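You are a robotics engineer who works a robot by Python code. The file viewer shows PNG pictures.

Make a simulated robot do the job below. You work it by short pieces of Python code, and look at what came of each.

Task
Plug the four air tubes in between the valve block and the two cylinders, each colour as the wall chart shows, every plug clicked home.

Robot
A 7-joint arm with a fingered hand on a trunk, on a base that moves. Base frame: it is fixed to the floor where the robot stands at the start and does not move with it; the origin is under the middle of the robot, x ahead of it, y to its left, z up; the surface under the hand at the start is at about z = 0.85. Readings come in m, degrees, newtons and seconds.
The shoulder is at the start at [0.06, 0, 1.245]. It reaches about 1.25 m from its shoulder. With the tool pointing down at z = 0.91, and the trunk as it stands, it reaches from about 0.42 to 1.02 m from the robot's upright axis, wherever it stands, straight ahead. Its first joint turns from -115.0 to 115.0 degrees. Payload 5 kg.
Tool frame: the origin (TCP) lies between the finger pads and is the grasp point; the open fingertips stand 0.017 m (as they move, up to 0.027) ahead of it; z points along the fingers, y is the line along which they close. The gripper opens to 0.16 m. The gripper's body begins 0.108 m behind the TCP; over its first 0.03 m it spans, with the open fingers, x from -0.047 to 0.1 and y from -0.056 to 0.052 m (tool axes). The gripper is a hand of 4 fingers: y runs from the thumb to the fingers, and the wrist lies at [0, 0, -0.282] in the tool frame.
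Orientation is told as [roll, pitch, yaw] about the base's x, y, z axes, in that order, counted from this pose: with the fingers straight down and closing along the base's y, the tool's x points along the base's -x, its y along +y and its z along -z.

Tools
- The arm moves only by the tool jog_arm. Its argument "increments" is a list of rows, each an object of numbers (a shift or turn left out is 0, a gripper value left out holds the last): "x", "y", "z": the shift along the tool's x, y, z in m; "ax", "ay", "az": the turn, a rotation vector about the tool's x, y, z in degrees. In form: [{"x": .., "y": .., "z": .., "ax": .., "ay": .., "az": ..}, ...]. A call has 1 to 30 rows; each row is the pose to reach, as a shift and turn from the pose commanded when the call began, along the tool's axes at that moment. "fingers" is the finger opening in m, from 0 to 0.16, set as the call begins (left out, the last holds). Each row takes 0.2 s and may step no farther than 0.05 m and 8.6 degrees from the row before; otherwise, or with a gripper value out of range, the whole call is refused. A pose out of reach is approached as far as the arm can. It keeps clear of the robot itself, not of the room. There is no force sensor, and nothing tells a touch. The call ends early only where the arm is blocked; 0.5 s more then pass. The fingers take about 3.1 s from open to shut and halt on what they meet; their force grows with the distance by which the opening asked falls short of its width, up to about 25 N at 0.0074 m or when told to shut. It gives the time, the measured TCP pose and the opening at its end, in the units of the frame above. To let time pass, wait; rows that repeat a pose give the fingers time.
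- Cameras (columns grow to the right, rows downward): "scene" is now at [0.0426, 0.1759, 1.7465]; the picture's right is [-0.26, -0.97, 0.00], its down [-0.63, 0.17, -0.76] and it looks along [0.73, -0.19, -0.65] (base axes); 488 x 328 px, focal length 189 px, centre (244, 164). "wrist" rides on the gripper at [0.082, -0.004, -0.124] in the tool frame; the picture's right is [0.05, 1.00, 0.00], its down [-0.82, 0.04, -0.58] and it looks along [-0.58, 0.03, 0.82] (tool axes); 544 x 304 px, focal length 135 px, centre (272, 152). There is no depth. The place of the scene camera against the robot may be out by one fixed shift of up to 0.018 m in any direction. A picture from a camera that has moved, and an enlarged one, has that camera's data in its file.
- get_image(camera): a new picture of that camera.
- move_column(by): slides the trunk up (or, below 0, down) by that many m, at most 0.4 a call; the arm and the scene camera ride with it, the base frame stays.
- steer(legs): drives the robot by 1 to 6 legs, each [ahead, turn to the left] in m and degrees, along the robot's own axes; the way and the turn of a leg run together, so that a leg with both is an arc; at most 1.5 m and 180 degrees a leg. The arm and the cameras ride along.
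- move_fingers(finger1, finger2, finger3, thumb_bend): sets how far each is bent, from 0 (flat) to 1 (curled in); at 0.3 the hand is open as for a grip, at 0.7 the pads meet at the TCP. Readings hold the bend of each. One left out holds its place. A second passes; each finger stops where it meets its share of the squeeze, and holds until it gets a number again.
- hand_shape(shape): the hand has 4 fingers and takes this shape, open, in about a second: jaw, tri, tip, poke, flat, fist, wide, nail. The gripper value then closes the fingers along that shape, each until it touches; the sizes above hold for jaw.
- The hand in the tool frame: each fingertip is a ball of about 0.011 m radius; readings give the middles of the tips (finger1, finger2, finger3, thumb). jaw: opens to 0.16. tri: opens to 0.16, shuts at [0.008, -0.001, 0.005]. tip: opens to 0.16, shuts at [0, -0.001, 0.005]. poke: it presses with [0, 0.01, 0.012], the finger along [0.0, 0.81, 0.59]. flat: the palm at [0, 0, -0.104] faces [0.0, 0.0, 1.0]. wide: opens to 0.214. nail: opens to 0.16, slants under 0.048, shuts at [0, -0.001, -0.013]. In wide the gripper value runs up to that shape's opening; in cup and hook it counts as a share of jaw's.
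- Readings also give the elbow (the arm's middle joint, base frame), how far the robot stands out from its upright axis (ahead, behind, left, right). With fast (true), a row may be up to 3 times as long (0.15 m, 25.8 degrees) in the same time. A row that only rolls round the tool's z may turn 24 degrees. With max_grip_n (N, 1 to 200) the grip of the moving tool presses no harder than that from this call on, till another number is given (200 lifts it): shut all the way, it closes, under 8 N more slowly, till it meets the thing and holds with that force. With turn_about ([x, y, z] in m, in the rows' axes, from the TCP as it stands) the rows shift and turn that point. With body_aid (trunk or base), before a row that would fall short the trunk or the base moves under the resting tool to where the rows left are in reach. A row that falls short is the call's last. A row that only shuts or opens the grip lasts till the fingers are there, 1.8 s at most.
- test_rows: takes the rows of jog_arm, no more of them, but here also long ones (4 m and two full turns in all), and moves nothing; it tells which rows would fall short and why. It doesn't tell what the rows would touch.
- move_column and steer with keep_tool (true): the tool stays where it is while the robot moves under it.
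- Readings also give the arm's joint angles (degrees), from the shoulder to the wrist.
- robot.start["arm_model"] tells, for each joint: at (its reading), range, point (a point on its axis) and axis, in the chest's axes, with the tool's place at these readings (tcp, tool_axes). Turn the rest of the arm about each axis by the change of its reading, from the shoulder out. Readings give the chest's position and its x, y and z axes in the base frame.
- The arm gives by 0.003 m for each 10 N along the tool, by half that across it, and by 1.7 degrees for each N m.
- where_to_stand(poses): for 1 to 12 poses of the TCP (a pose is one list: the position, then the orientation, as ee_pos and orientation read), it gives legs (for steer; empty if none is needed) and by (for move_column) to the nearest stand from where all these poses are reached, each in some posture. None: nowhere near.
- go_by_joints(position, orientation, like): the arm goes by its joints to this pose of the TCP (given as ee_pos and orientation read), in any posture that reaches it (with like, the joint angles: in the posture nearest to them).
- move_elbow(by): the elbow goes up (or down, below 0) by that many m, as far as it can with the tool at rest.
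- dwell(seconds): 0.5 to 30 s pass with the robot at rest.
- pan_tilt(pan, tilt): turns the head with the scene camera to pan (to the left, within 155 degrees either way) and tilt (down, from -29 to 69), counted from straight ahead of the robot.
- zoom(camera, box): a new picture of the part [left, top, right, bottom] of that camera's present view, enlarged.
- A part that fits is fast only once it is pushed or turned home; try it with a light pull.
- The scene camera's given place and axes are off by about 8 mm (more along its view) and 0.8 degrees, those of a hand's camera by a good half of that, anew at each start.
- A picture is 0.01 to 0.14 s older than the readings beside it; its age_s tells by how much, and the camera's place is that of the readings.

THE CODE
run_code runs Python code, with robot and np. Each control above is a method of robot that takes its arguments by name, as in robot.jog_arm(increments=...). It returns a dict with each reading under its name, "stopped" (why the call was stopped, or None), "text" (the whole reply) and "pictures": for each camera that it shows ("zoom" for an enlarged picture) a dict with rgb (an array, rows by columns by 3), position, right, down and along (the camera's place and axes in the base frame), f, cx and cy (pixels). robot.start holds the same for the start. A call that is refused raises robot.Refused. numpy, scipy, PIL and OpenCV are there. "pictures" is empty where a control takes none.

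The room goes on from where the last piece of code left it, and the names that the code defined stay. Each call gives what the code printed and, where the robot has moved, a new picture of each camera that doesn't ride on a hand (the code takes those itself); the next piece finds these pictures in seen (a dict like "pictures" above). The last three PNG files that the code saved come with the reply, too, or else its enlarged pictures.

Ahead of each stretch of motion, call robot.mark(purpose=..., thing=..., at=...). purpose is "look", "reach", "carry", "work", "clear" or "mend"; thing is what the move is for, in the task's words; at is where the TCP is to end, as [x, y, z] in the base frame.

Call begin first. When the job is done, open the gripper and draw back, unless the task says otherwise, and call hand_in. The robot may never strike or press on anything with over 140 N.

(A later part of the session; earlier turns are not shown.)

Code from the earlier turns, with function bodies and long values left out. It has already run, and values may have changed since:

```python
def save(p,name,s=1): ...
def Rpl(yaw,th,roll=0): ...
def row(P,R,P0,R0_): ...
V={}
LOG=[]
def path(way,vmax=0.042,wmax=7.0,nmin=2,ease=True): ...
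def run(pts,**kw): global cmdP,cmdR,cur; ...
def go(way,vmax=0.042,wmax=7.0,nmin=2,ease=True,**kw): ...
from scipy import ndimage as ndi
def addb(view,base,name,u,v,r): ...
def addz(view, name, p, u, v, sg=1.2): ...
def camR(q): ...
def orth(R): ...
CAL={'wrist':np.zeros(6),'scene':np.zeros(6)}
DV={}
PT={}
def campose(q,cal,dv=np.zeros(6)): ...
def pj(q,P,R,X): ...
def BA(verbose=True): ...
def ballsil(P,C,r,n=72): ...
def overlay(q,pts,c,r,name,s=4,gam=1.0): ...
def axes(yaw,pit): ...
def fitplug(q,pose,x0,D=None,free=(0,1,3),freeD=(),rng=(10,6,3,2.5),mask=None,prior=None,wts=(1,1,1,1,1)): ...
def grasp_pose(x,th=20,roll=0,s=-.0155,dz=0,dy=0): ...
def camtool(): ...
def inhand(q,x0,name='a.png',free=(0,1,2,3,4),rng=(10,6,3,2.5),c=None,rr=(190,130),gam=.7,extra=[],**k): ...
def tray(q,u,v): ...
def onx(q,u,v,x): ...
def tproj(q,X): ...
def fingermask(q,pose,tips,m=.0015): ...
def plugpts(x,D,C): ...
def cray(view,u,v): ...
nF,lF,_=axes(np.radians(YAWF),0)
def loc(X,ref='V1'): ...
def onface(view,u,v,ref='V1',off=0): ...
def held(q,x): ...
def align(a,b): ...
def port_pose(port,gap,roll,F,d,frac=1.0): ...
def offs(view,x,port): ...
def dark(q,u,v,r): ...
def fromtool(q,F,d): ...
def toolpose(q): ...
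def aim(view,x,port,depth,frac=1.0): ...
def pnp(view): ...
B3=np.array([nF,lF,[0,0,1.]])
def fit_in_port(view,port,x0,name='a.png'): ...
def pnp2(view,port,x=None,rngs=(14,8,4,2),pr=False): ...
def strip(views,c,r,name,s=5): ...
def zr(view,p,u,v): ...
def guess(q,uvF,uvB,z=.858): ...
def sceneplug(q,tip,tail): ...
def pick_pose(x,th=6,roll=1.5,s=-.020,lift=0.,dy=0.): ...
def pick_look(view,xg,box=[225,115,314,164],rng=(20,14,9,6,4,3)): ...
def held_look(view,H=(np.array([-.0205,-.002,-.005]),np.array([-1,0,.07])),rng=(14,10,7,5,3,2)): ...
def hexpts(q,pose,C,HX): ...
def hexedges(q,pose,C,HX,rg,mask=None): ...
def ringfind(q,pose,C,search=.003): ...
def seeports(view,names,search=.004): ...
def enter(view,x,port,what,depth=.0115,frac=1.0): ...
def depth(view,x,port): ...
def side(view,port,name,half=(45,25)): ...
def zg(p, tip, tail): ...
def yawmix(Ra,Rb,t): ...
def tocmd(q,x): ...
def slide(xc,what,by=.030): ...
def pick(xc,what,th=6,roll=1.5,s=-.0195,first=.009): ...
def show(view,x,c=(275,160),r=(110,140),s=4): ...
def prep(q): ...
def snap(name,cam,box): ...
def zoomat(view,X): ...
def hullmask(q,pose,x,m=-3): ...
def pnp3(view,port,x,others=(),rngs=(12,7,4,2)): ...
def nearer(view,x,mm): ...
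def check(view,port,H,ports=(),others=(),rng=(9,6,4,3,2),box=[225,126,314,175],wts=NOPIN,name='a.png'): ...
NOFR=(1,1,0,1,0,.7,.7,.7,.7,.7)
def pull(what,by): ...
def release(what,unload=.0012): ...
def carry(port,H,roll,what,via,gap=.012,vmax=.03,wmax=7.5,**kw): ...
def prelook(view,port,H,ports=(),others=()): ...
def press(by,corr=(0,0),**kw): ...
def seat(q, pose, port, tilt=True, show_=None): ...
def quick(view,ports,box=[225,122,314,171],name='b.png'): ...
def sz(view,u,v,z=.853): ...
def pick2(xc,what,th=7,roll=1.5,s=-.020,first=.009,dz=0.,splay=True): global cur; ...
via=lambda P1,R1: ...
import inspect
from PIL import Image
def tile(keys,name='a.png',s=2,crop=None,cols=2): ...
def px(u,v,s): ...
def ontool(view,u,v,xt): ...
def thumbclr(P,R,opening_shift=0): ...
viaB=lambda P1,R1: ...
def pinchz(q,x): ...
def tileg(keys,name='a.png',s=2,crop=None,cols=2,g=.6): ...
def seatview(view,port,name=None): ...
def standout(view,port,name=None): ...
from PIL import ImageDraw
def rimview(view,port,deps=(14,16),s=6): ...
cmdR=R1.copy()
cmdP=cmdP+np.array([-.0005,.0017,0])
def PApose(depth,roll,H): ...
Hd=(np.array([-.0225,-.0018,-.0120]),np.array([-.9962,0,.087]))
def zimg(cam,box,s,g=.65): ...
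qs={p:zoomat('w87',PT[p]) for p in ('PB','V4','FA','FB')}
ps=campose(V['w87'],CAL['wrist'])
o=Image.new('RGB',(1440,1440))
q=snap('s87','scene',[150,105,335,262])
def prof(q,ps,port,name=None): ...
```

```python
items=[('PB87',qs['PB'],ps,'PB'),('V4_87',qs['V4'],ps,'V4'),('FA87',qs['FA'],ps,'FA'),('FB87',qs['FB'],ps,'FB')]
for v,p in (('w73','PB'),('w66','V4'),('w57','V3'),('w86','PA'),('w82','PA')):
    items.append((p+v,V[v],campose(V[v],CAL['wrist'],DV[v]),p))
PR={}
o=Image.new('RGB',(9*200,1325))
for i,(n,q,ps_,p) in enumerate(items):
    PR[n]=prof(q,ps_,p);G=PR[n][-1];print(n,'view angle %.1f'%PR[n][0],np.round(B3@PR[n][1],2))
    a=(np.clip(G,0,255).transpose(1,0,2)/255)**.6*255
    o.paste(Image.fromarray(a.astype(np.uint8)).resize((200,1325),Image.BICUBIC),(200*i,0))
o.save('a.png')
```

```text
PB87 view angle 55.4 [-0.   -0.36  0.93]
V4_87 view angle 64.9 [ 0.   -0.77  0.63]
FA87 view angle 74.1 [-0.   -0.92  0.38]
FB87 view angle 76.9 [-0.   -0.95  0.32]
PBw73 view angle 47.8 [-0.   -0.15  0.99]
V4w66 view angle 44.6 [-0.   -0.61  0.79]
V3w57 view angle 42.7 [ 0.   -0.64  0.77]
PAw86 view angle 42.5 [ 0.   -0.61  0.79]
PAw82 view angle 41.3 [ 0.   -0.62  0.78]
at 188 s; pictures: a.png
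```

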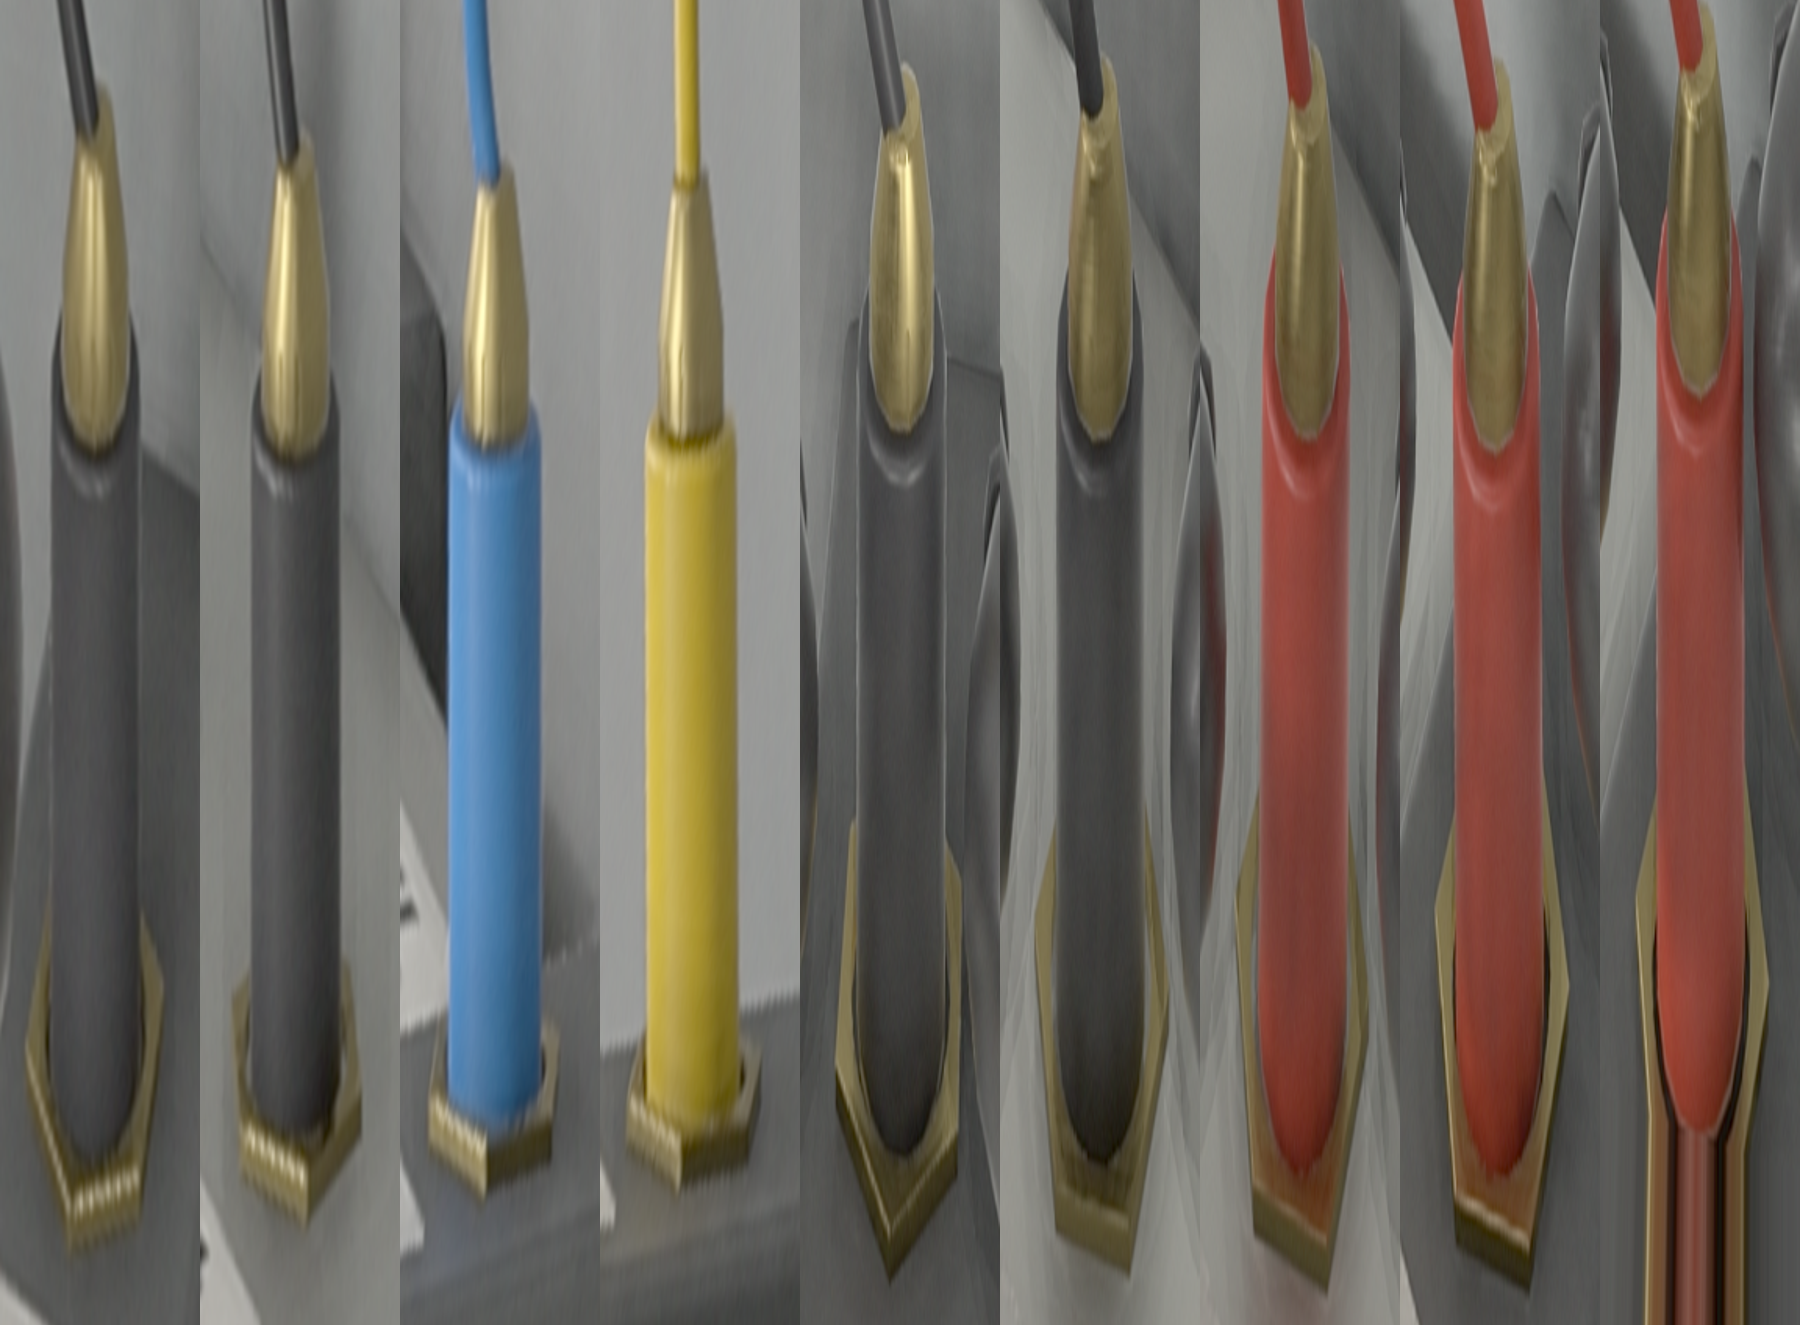

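```python
def rimview2(view,port,deps=(14.5,15.5),s=6):
    q=V[view];ps_=campose(q,CAL['wrist'],DV.get(view,np.zeros(6)));C=PT[port]
    c=pj(q,*ps_,C)[0];x0,y0=int(c[0]-55),int(c[1]-15)
    a=np.array(Image.fromarray(q['rgb'].astype(np.uint8)).crop((x0,y0,x0+110,y0+62)))/255.;a=np.clip(a/np.percentile(a,98),0,1)**.6
    im=Image.fromarray((a*255).astype(np.uint8)).resize((a.shape[1]*s,a.shape[0]*s),Image.BICUBIC);dr=ImageDraw.Draw(im)
    dr.text((5,5),view+' '+port,fill='white')
    return im
L=[('w73','PB'),('w72','PB'),('w71','PB'),('w35','FB'),('w36','FB'),('w29','FA'),('w86','PA'),('w83','PA'),('w84','PA'),('w21','V1'),('w48','V1'),('w42','V2')]
o=Image.new('RGB',(660*3,372*4))
for i,(v,p) in enumerate(L): o.paste(rimview2(v,p),(660*(i%3),372*(i//3)))
o.save('a.png')
for P,R,c in LOG:
    for p in ('FA','FB','V2','V3','V4','PB','PA'):
        v=B3@(P-PT[p])
        if -.034<v[0]<0 and abs(v[1])<.014 and abs(v[2])<.015: print(p,c['time_s'],'cmd %.1f'%(v[0]*1e3),'lag %.1f'%((P-np.array(c['ee_pos']))@nF*1e3),c['width'])
```

```text
FA 47.2 cmd -26.1 lag 3.8 0.0076
FA 48.3 cmd -21.1 lag 3.1 0.0059
FA 49.1 cmd -16.3 lag 7.3 0.0058
FA 49.9 cmd -13.8 lag 6.0 0.0057
FA 50.6 cmd -20.0 lag 0.1 0.005
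FA 51.5 cmd -18.6 lag 0.9 0.0098
FB 67.7 cmd -25.1 lag 1.7 0.007
FB 69.4 cmd -12.9 lag 6.2 0.0063
FB 70.0 cmd -19.9 lag -1.4 0.0052
FB 71.3 cmd -18.7 lag -0.9 0.0221
V2 86.6 cmd -24.7 lag 1.0 0.1272
V2 88.0 cmd -11.9 lag 5.6 0.1273
V2 88.8 cmd -18.3 lag -0.4 0.1273
V2 89.5 cmd -17.3 lag 0.0 0.0085
V2 90.4 cmd -17.3 lag 0.0 0.0233
V3 119.8 cmd -22.1 lag 1.9 0.1283
V3 121.2 cmd -9.3 lag 6.3 0.1282
V3 121.9 cmd -15.9 lag 0.2 0.1282
V3 122.3 cmd -18.1 lag -2.5 0.1282
V3 123.6 cmd -16.1 lag 1.2 0.0219
V4 138.4 cmd -22.1 lag 1.7 0.1303
V4 139.9 cmd -9.1 lag 6.5 0.1301
V4 140.7 cmd -17.9 lag -2.3 0.1301
V4 142.0 cmd -15.9 lag -0.4 0.0214
PB 153.1 cmd -25.0 lag 3.0 0.005
PB 154.7 cmd -11.0 lag 5.5 0.0044
PB 155.7 cmd -18.2 lag -1.6 0.0038
PB 157.0 cmd -16.2 lag 0.4 0.0212
PA 174.3 cmd -24.5 lag 4.9 0.131
PA 176.0 cmd -11.5 lag 6.4 0.131
PA 176.5 cmd -16.5 lag 1.6 0.1313
PA 179.4 cmd -21.5 lag 2.8 0.0229
PA 181.6 cmd -21.5 lag 2.4 0.0091
PA 183.4 cmd -12.5 lag 7.7 0.0088
PA 184.3 cmd -21.3 lag -1.6 0.0088
PA 185.5 cmd -18.8 lag 2.3 0.0222
at 188 s; pictures: a.png
```

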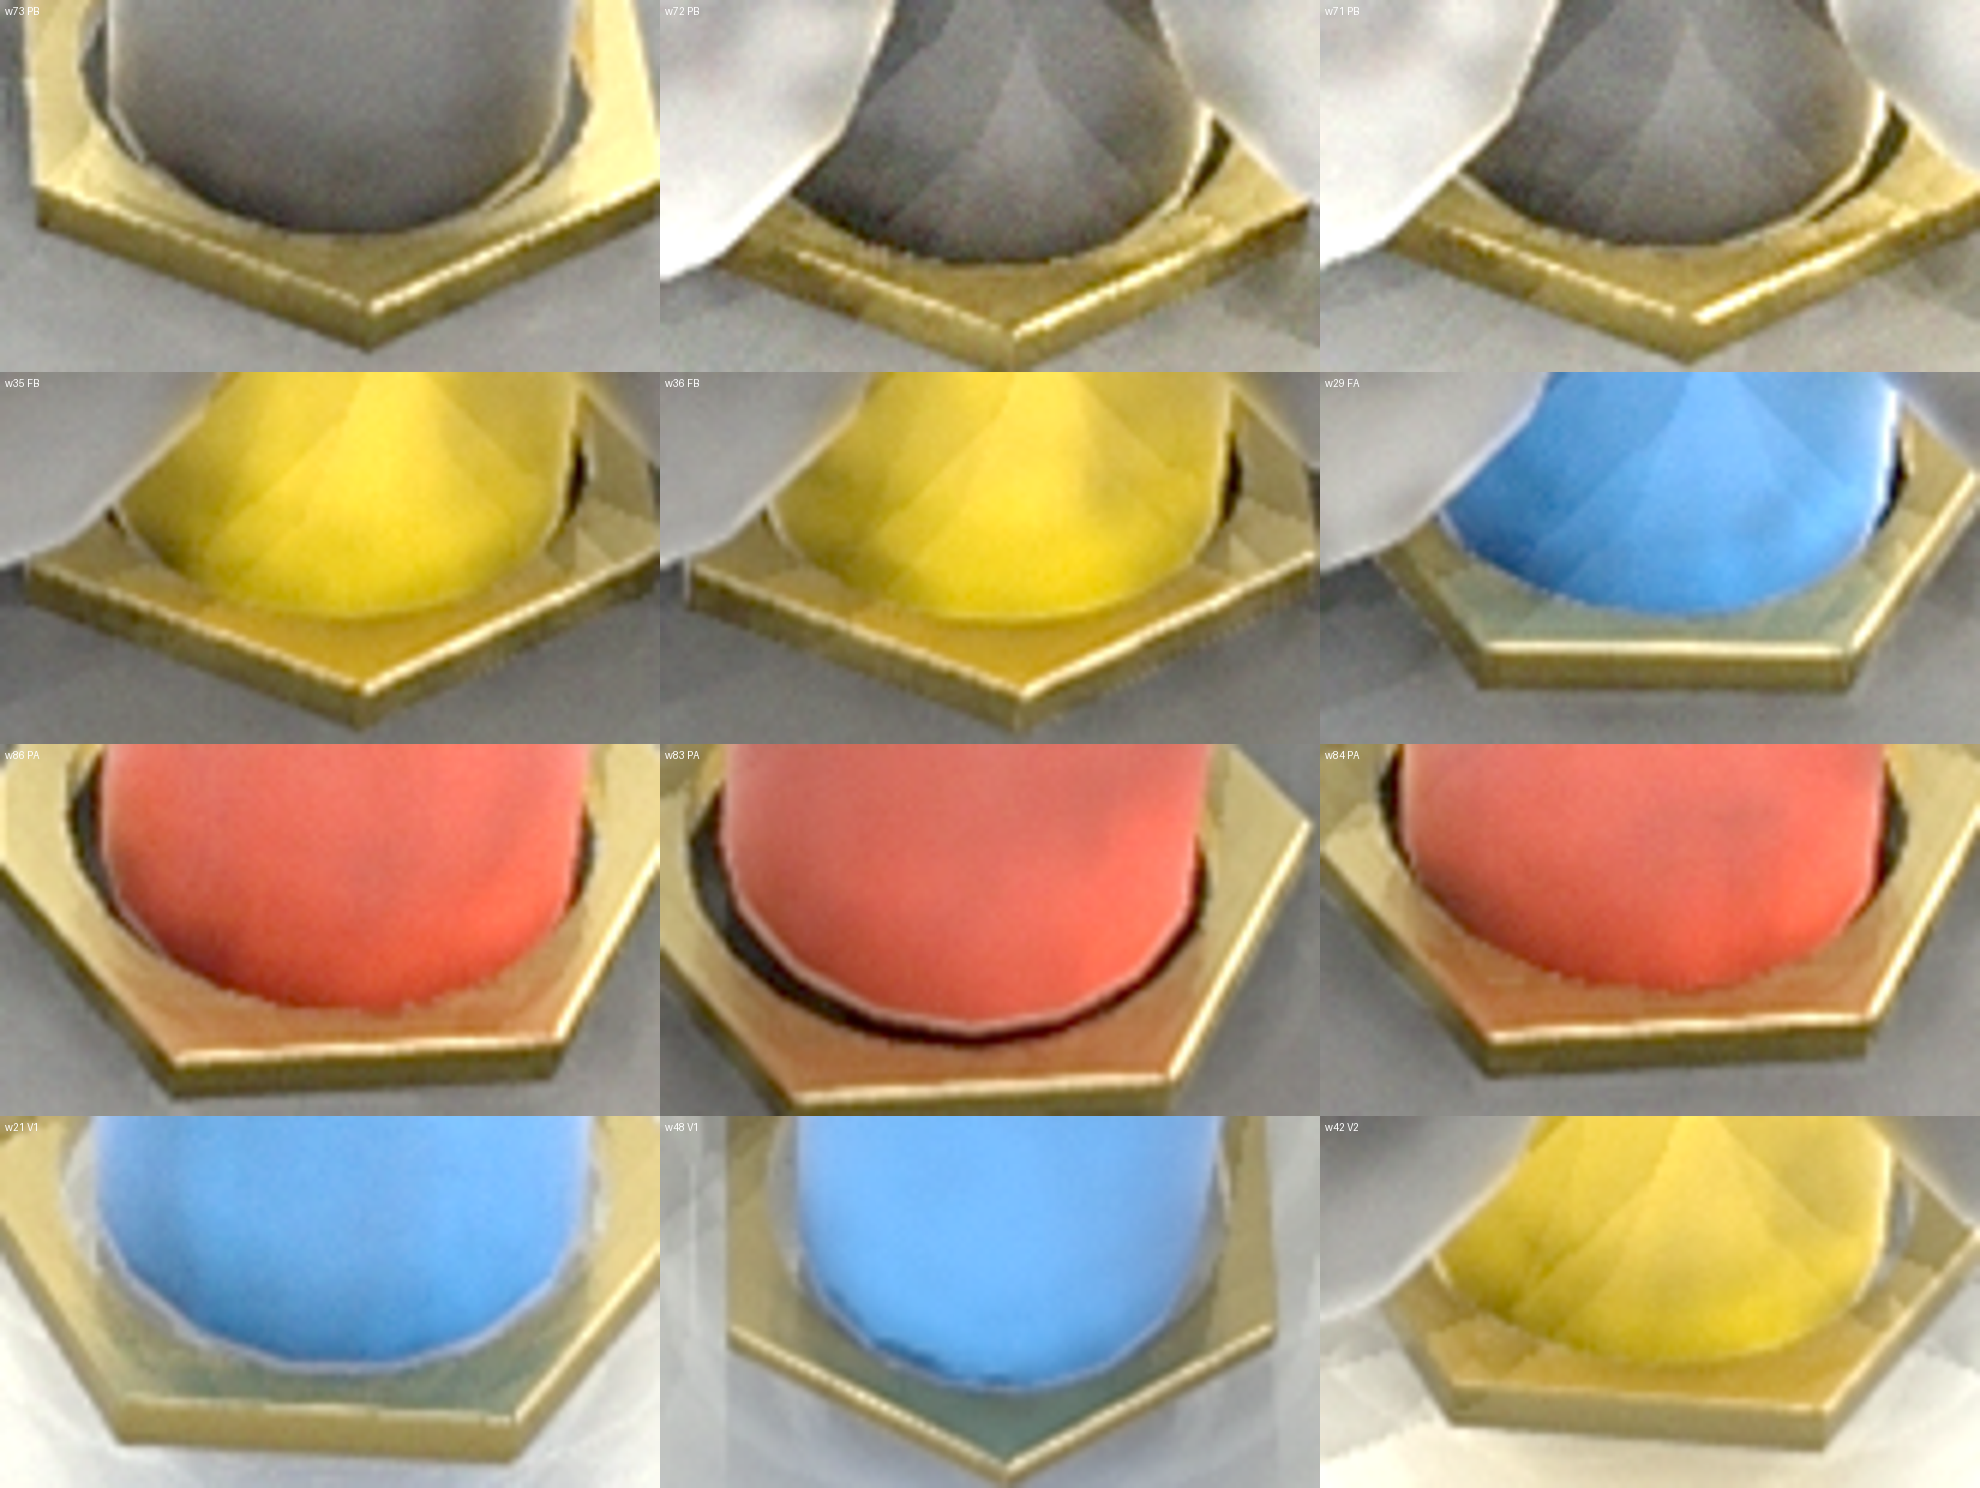

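```python
Pb,Rb=port_pose('PB',-.0152,6,*Hd);Pb=Pb+np.array([.0008,.0012,.0016])@B3
Ph=Pb-.026*Rb[:,2]
way=[(Ph+np.array([-.02,-.008,.04]),Rpl(8,3,6.5)),(Ph,Rb)]
pts=path(way,vmax=.03,wmax=6)
r=robot.test_rows(increments=[row(P,R,cmdP,cmdR) for P,R in pts+[(Pb,Rb),(Pb+.01*nF,Rb)]]);print(len(pts),r['text'])
if r['text'].startswith('every row'):
    robot.mark(purpose='mend',thing='black tube plug in pusher port B, not fully home',at=list(map(float,Pb)))
    run(pts,fingers=.0225)
    x88=check('w88','PB',(Hd[0]+[0,0,.026],Hd[1]),wts=NOFR,box=[225,118,314,167],rng=(14,10,7,5,3,2))
    seatview('w88','PB','b.png')
```

```text
7 every row is in reach
fingertips at the last pose, as now bent (base frame): [[0.981, -0.144, 0.906], [1.023, -0.22, 0.889], [1.041, -0.137, 0.909], [1.035, -0.302, 0.883]]
t 190.4 pos [1.0192, -0.2627, 0.908] ori [6.2, -4.9, 7.9] err mm [-0.5  1.7 -0.8] deg [0.17 0.09 0.37] w 0.0219 
  tips [-0.0002, 0.021, -0.0121] [0.0, -0.0237, -0.014] q [48.0, 62.5, 41.5, 84.1, -39.7, 47.6, -95.0]
plug [ 1.0435 -0.2636  0.8989] [7.68 4.44] 94 99 0.41
 tip 1 [-22.1  21.9  27. ] tip 3 [-22.2 -22.7  24. ]
 in tool [-22.1  -3.8  12.5] [-1.     -0.0035  0.0073]
w88 dv [-1.28  0.23 -1.41 -0.    0.   -0.  ] hex n [17] rms [0.23]
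tool-cmd [-0.6  0.4 -0.3]
tip - hole (in, left, up) mm [14.83 -0.52  3.68] angle (left, up) [-0.39  4.43]
depth on axis 17.4
a.png origin 110 60 scale 3
PB hex shift [ 0.09 -0.02] 38 depth 14.88 tilt [0.11 1.81] rear [-28.2   -0.31   0.18] 95 0.38
b.png origin 111 56 scale 3
at 190 s; pictures: scene, a.png, b.png
```

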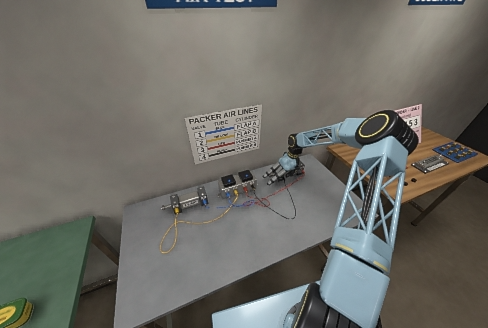

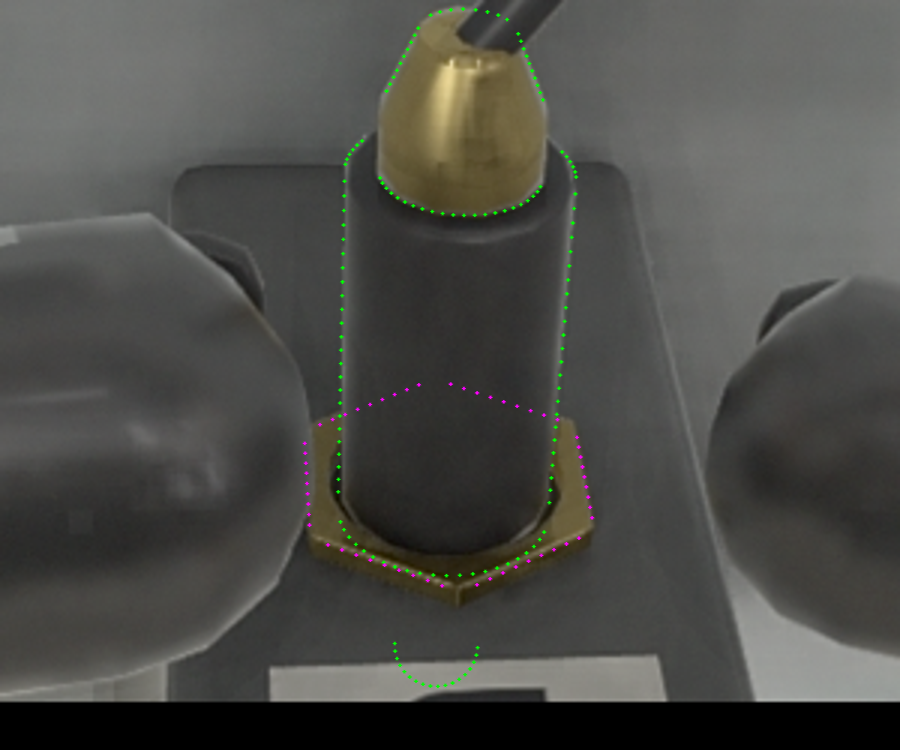

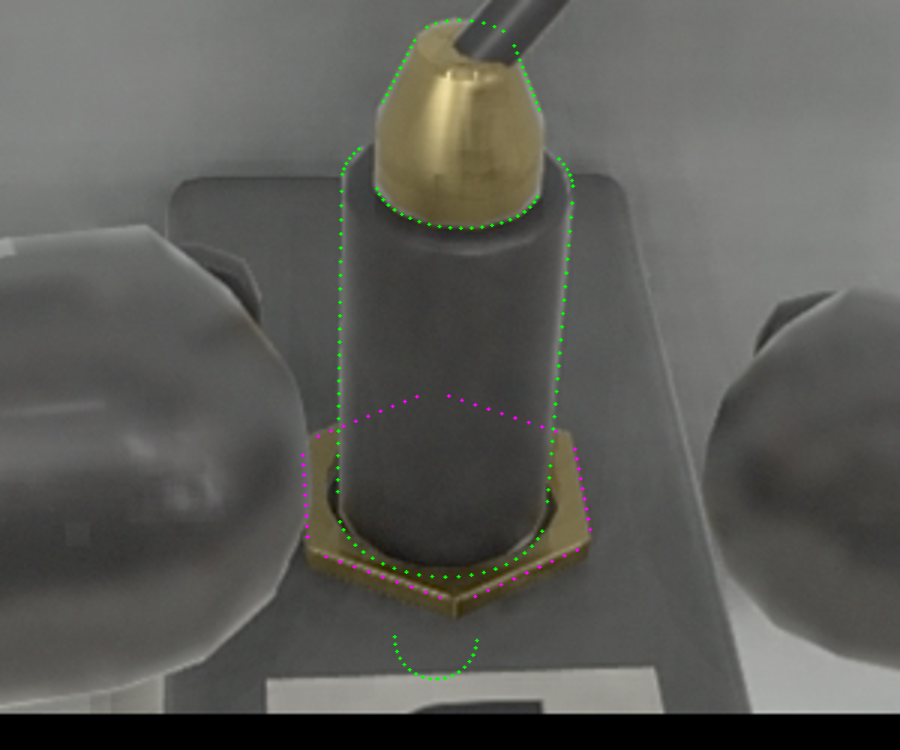

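```python
q=V['w88'];P_,R_=campose(q,CAL['wrist']);P2,R2=campose(q,CAL['wrist'],DV['w88'])
Fw=P_+R_@(R2.T@(PT['PB']-.0008*nF-P2));Pt,Rt=toolpose(q);Fn=Rt.T@(Fw-Pt);print(Fn*1e3)
Pg=cmdP+cmdR@(Fn-np.array([-.0225,-.0016,-.0120]));Rg=cmdR.copy()
robot.mark(purpose='mend',thing='grip the black tube plug at pusher port B',at=list(map(float,Pg)))
go([(Pg-.015*Rg[:,2],Rg),(Pg,Rg)],vmax=.008)
snap('w89','wrist',[225,130,314,179])
x=inhand(V['w89'],fromtool(V['w89'],*Hd),name='a.png',wts=NOFR,rng=(8,5,3,2))
```

```text
[-21.988   -3.6846  14.978 ]
t 191.8 pos [1.0186, -0.2622, 0.8812] ori [6.2, -4.7, 7.8] err mm [-2.8  1.2 -0.6] deg [0.14 0.28 0.27] w 0.0217 
  tips [-0.0002, 0.021, -0.0121] [0.0, -0.0237, -0.014] q [47.2, 64.5, 40.2, 83.4, -40.5, 46.0, -94.8]
plug [ 1.0437 -0.2633  0.8978] [7.63 6.2 ] 103 106 0.54
 tip 1 [-24.9  21.6   1.5] tip 3 [-25.1 -23.1  -1.4]
 in tool [-25.1  -0.6 -13.5] [-0.9997  0.0018 -0.0253]
a.png origin 84 66 scale 3
at 192 s; pictures: scene, a.png
```

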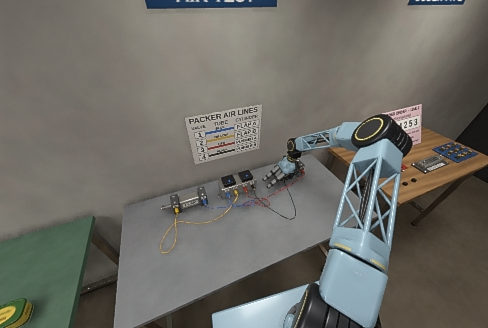

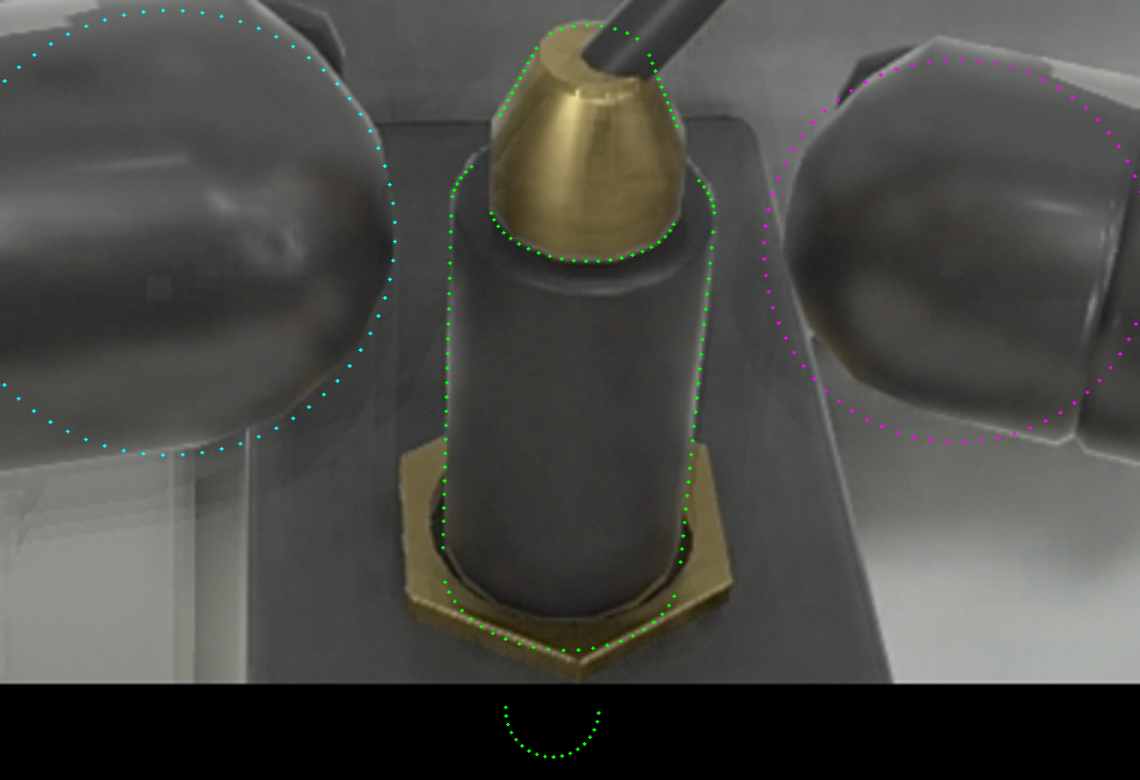

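```python
robot.mark(purpose='work',thing='press black tube plug home in pusher port B',at=list(map(float,cmdP+.009*nF)))
run([(cmdP,cmdR)],fingers=0.0,max_grip_n=25)
snap('w90','wrist',[225,132,314,181])
press(.0095,(0,0))
snap('w91','wrist',[225,132,314,181])
tileg(['w90','w91'],crop=(160,20,390,294),s=3)
print(np.round((V['w91']['position']-np.array(V['w90']['position']))@nF*1e3,1))
```

```text
t 193.3 pos [1.0187, -0.2624, 0.8809] ori [6.3, -4.9, 7.9] err mm [-2.7  1.  -0.9] deg [0.27 0.1  0.38] w 0.0092 
  tips [0.0005, 0.0143, -0.0128] [-0.0007, -0.018, -0.0155] q [47.2, 64.5, 40.2, 83.4, -40.5, 46.0, -94.9]
t 194.8 pos [1.0215, -0.2626, 0.8789] ori [6.2, -4.9, 7.7] err mm [-9.3 -0.6 -2.9] deg [0.17 0.09 0.17] w 0.0093 
  tips [0.0005, 0.0143, -0.0128] [0.0, -0.017, -0.0159] q [47.0, 64.8, 40.1, 82.9, -40.4, 46.0, -94.9]
2.0
at 195 s; pictures: scene, a.png
```

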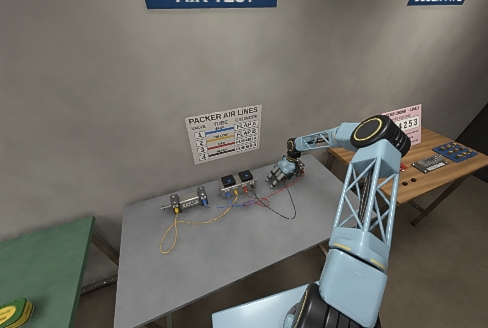

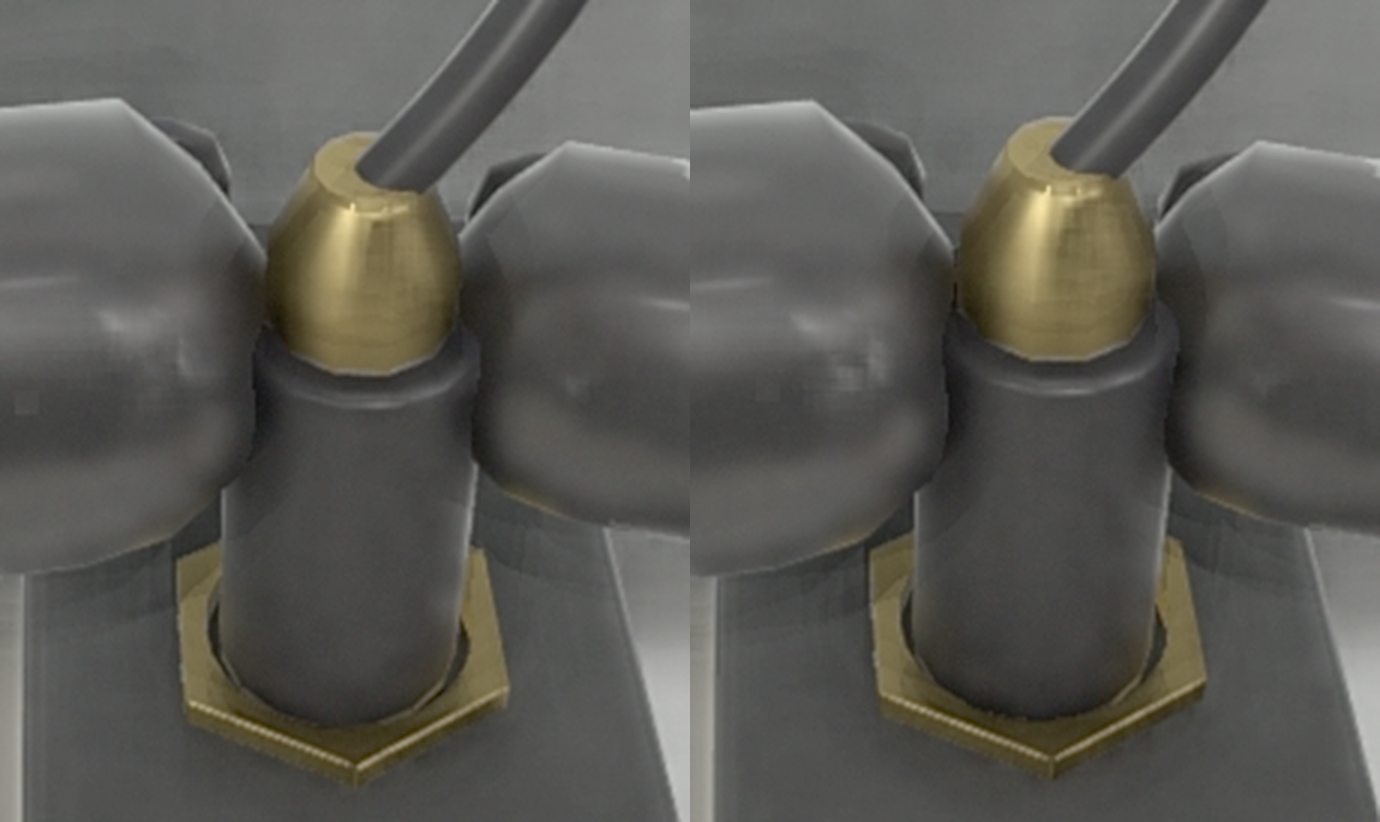

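```python
pull('black tube plug in pusher port B',.0112)
snap('w92','wrist',[225,132,314,181])
tileg(['w91','w92'],crop=(160,20,390,294),s=3)
print(np.round((V['w92']['position']-np.array(V['w91']['position']))@nF*1e3,1))
```

```text
t 196.0 pos [1.0204, -0.2634, 0.8794] ori [6.3, -4.7, 7.9] err mm [ 0.7  0.2 -2.4] deg [0.24 0.3  0.38] w 0.0086 
  tips [0.0008, 0.014, -0.0114] [0.0, -0.017, -0.0159] q [47.2, 64.4, 40.1, 83.4, -40.3, 45.8, -94.9]
-1.2
at 196 s; pictures: scene, a.png
```

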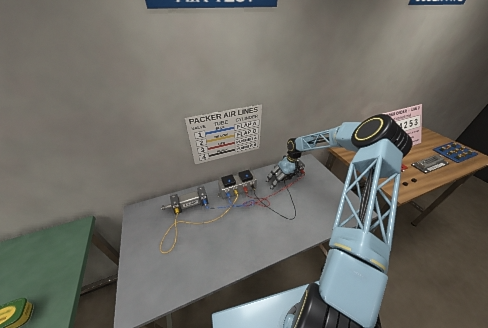

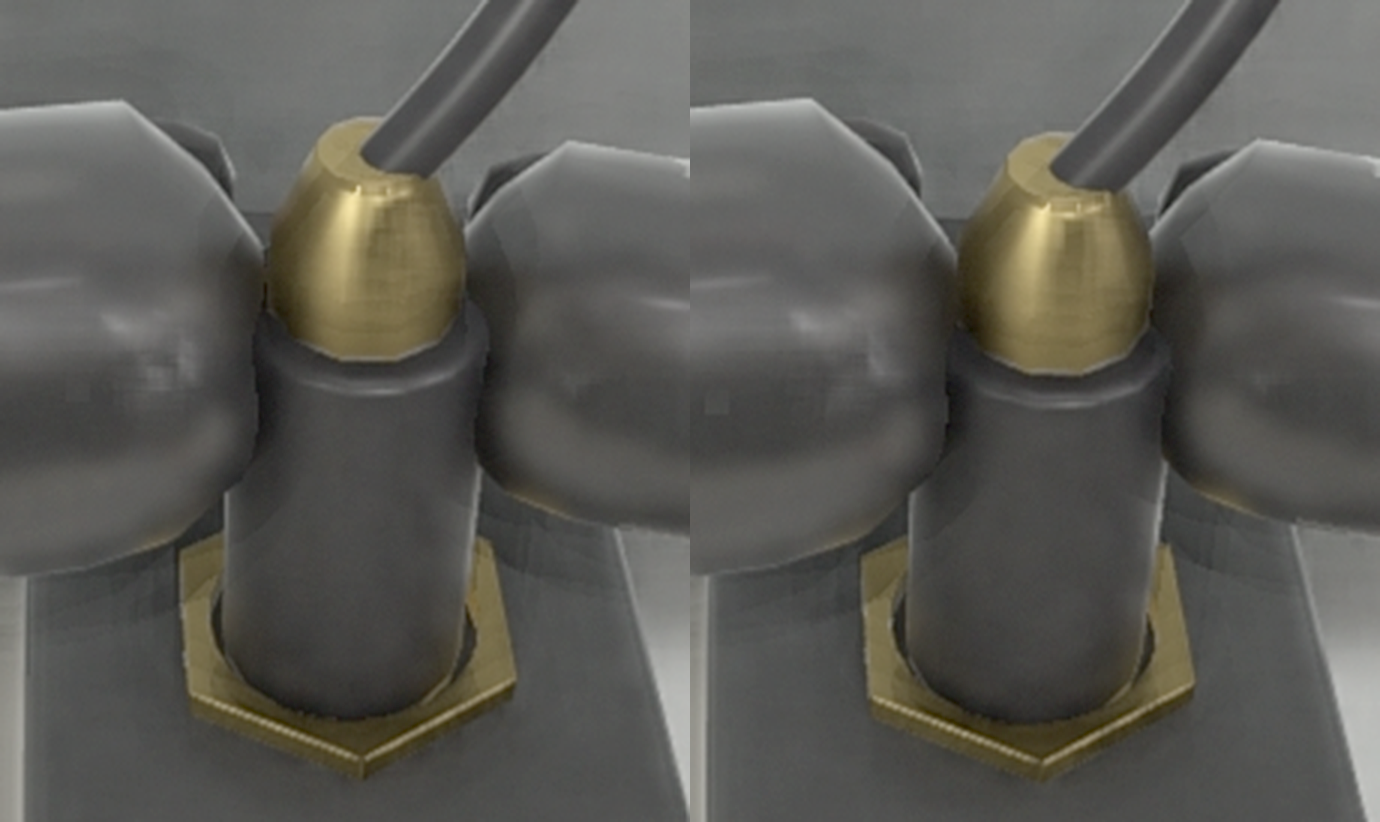

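```python
release('black tube plug in pusher port B',unload=.002)
snap('w93','wrist',[225,132,314,181])
o=Image.new('RGB',(660*2,372*2))
for i,(v,p) in enumerate((('w89','PB'),('w93','PB'),('w86','PA'),('w66','V4'))): o.paste(rimview2(v,p),(660*(i%2),372*(i//2)))
o.save('a.png')
for v in ('w89','w93'): standout(v,'PB')
```

```text
t 197.3 pos [1.0191, -0.2624, 0.881] ori [6.2, -4.8, 7.8] err mm [-2.6  0.9 -0.8] deg [0.15 0.19 0.27] w 0.0223 
  tips [0.0002, 0.022, -0.0118] [-0.0007, -0.0252, -0.0143] q [47.2, 64.4, 40.1, 83.5, -40.3, 45.9, -94.9]
w89 PB depth 15.0 score 55 hex 38 [-0.4  0.8] w 0.044700000000000004
w93 PB depth 16.3 score 55 hex 38 [-0.3  0.6] w 0.0472
at 197 s; pictures: scene, a.png
```

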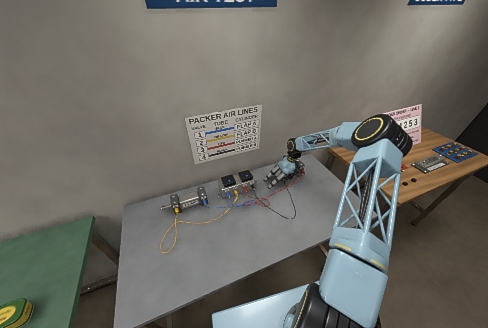

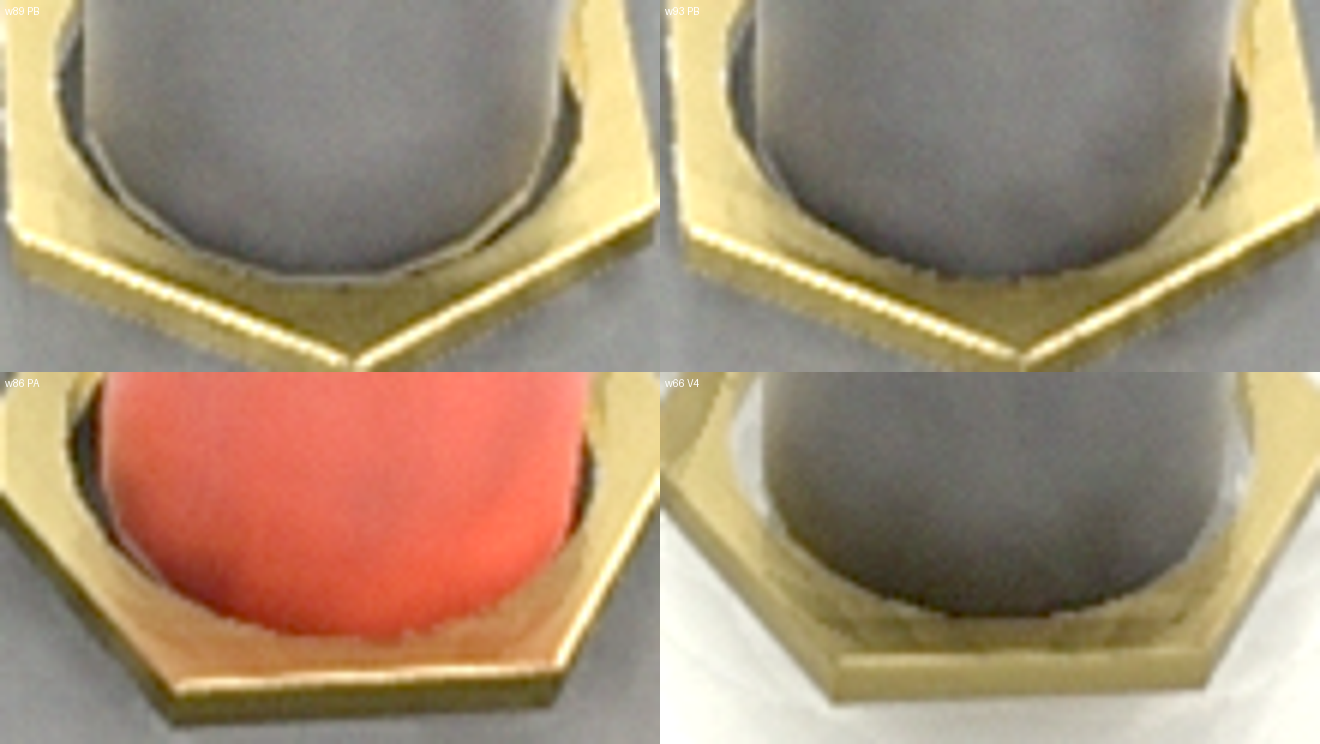

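```python
p1=cmdP-.006*nF-.03*cmdR[:,2]; p2=cmdP-.035*nF+[0,.012,.085]
Pe=np.array([.96,-.20,1.04])
way=[(p1,cmdR),(p2,Rpl(8,3,13)),(Pe,Rpl(8,-2,26))]
pts=path(way,vmax=.025,wmax=5)
r=robot.test_rows(increments=[row(P,R,cmdP,cmdR) for P,R in pts]);print(len(pts),r['text'])
if r['text'].startswith('every row'):
    robot.mark(purpose='clear',thing='hand clear of the tubes',at=list(map(float,Pe)))
    run(pts,fingers=.14)
    q=snap('w94','wrist',[270,120,360,170]);save(q,'a.png',3)
    Image.fromarray(q['full']).resize((1088,608),Image.LANCZOS).save('c.png')
    s=snap('s94','scene',[150,100,335,262]);save(s,'b.png',2)
```

```text
9 every row is in reach
fingertips at the last pose, as now bent (base frame): [[0.914, -0.105, 1.098], [0.956, -0.185, 1.059], [0.974, -0.097, 1.093], [0.962, -0.228, 1.041]]
t 199.6 pos [0.9576, -0.1999, 1.0395] ori [25.9, 1.8, 9.2] err mm [-2.4  0.1 -0.5] deg [-0.11 -0.02  0.33] w 0.1397 
  tips [0.0012, 0.0799, 0.0074] [-0.0001, -0.0837, 0.004] q [56.4, 59.0, 53.8, 84.8, -23.0, 67.7, -102.4]
at 200 s; pictures: scene, a.png, c.png
```

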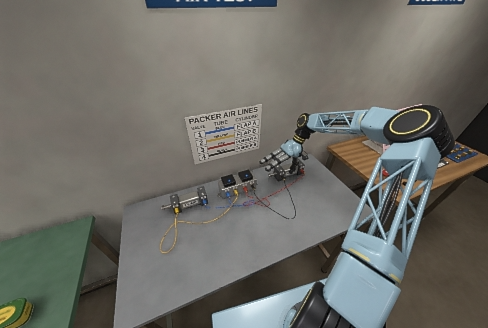

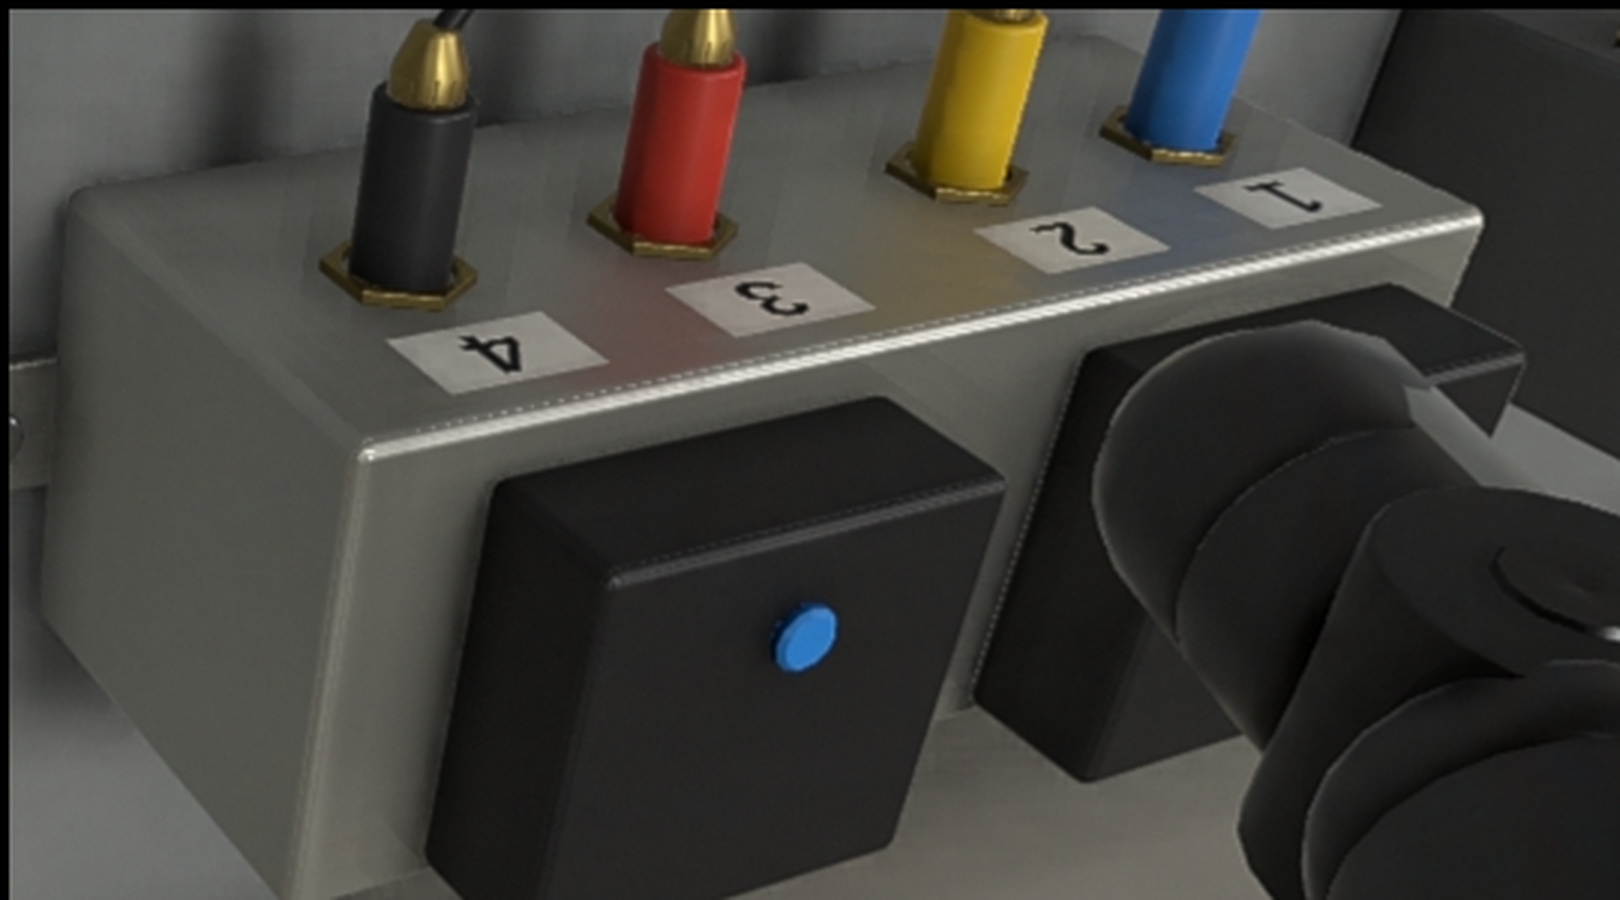

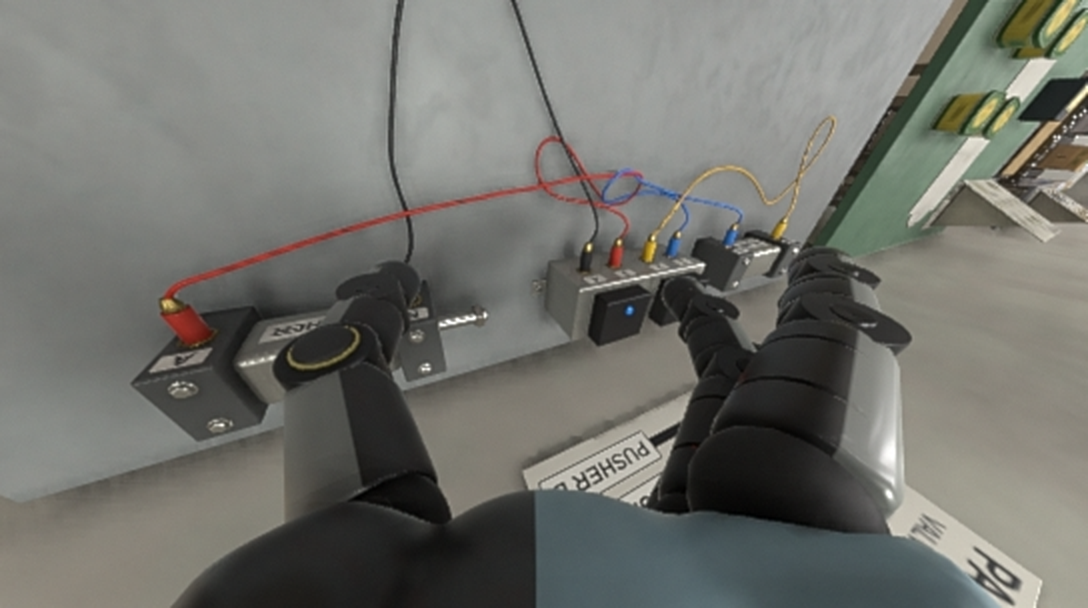

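```python
ps=campose(V['w94'],CAL['wrist'])
names=('V1','V2','V3','V4','FA','FB','PA')
qs={p:zoomat('w94',PT[p]-.015*nF) for p in names}
o=Image.new('RGB',(len(names)*220,1325))
for i,p in enumerate(names):
    R_=prof(qs[p],ps,p);G=R_[-1];print(p,'view angle %.1f'%R_[0],np.round(B3@R_[1],2))
    a=(np.clip(G,0,255).transpose(1,0,2)/255)**.6*255
    o.paste(Image.fromarray(a.astype(np.uint8)).resize((220,1325),Image.BICUBIC),(220*i,0))
o.save('a.png')
save(V['s94'],'b.png',1)
```

```text
V1 view angle 70.7 [-0.   -0.81  0.59]
V2 view angle 69.0 [-0.   -0.76  0.65]
V3 view angle 66.7 [-0.   -0.69  0.73]
V4 view angle 64.7 [ 0.  -0.6  0.8]
FA view angle 74.6 [-0.   -0.88  0.47]
FB view angle 77.5 [-0.   -0.93  0.37]
PA view angle 63.5 [-0.    0.54  0.84]
at 200 s; pictures: a.png, b.png
```

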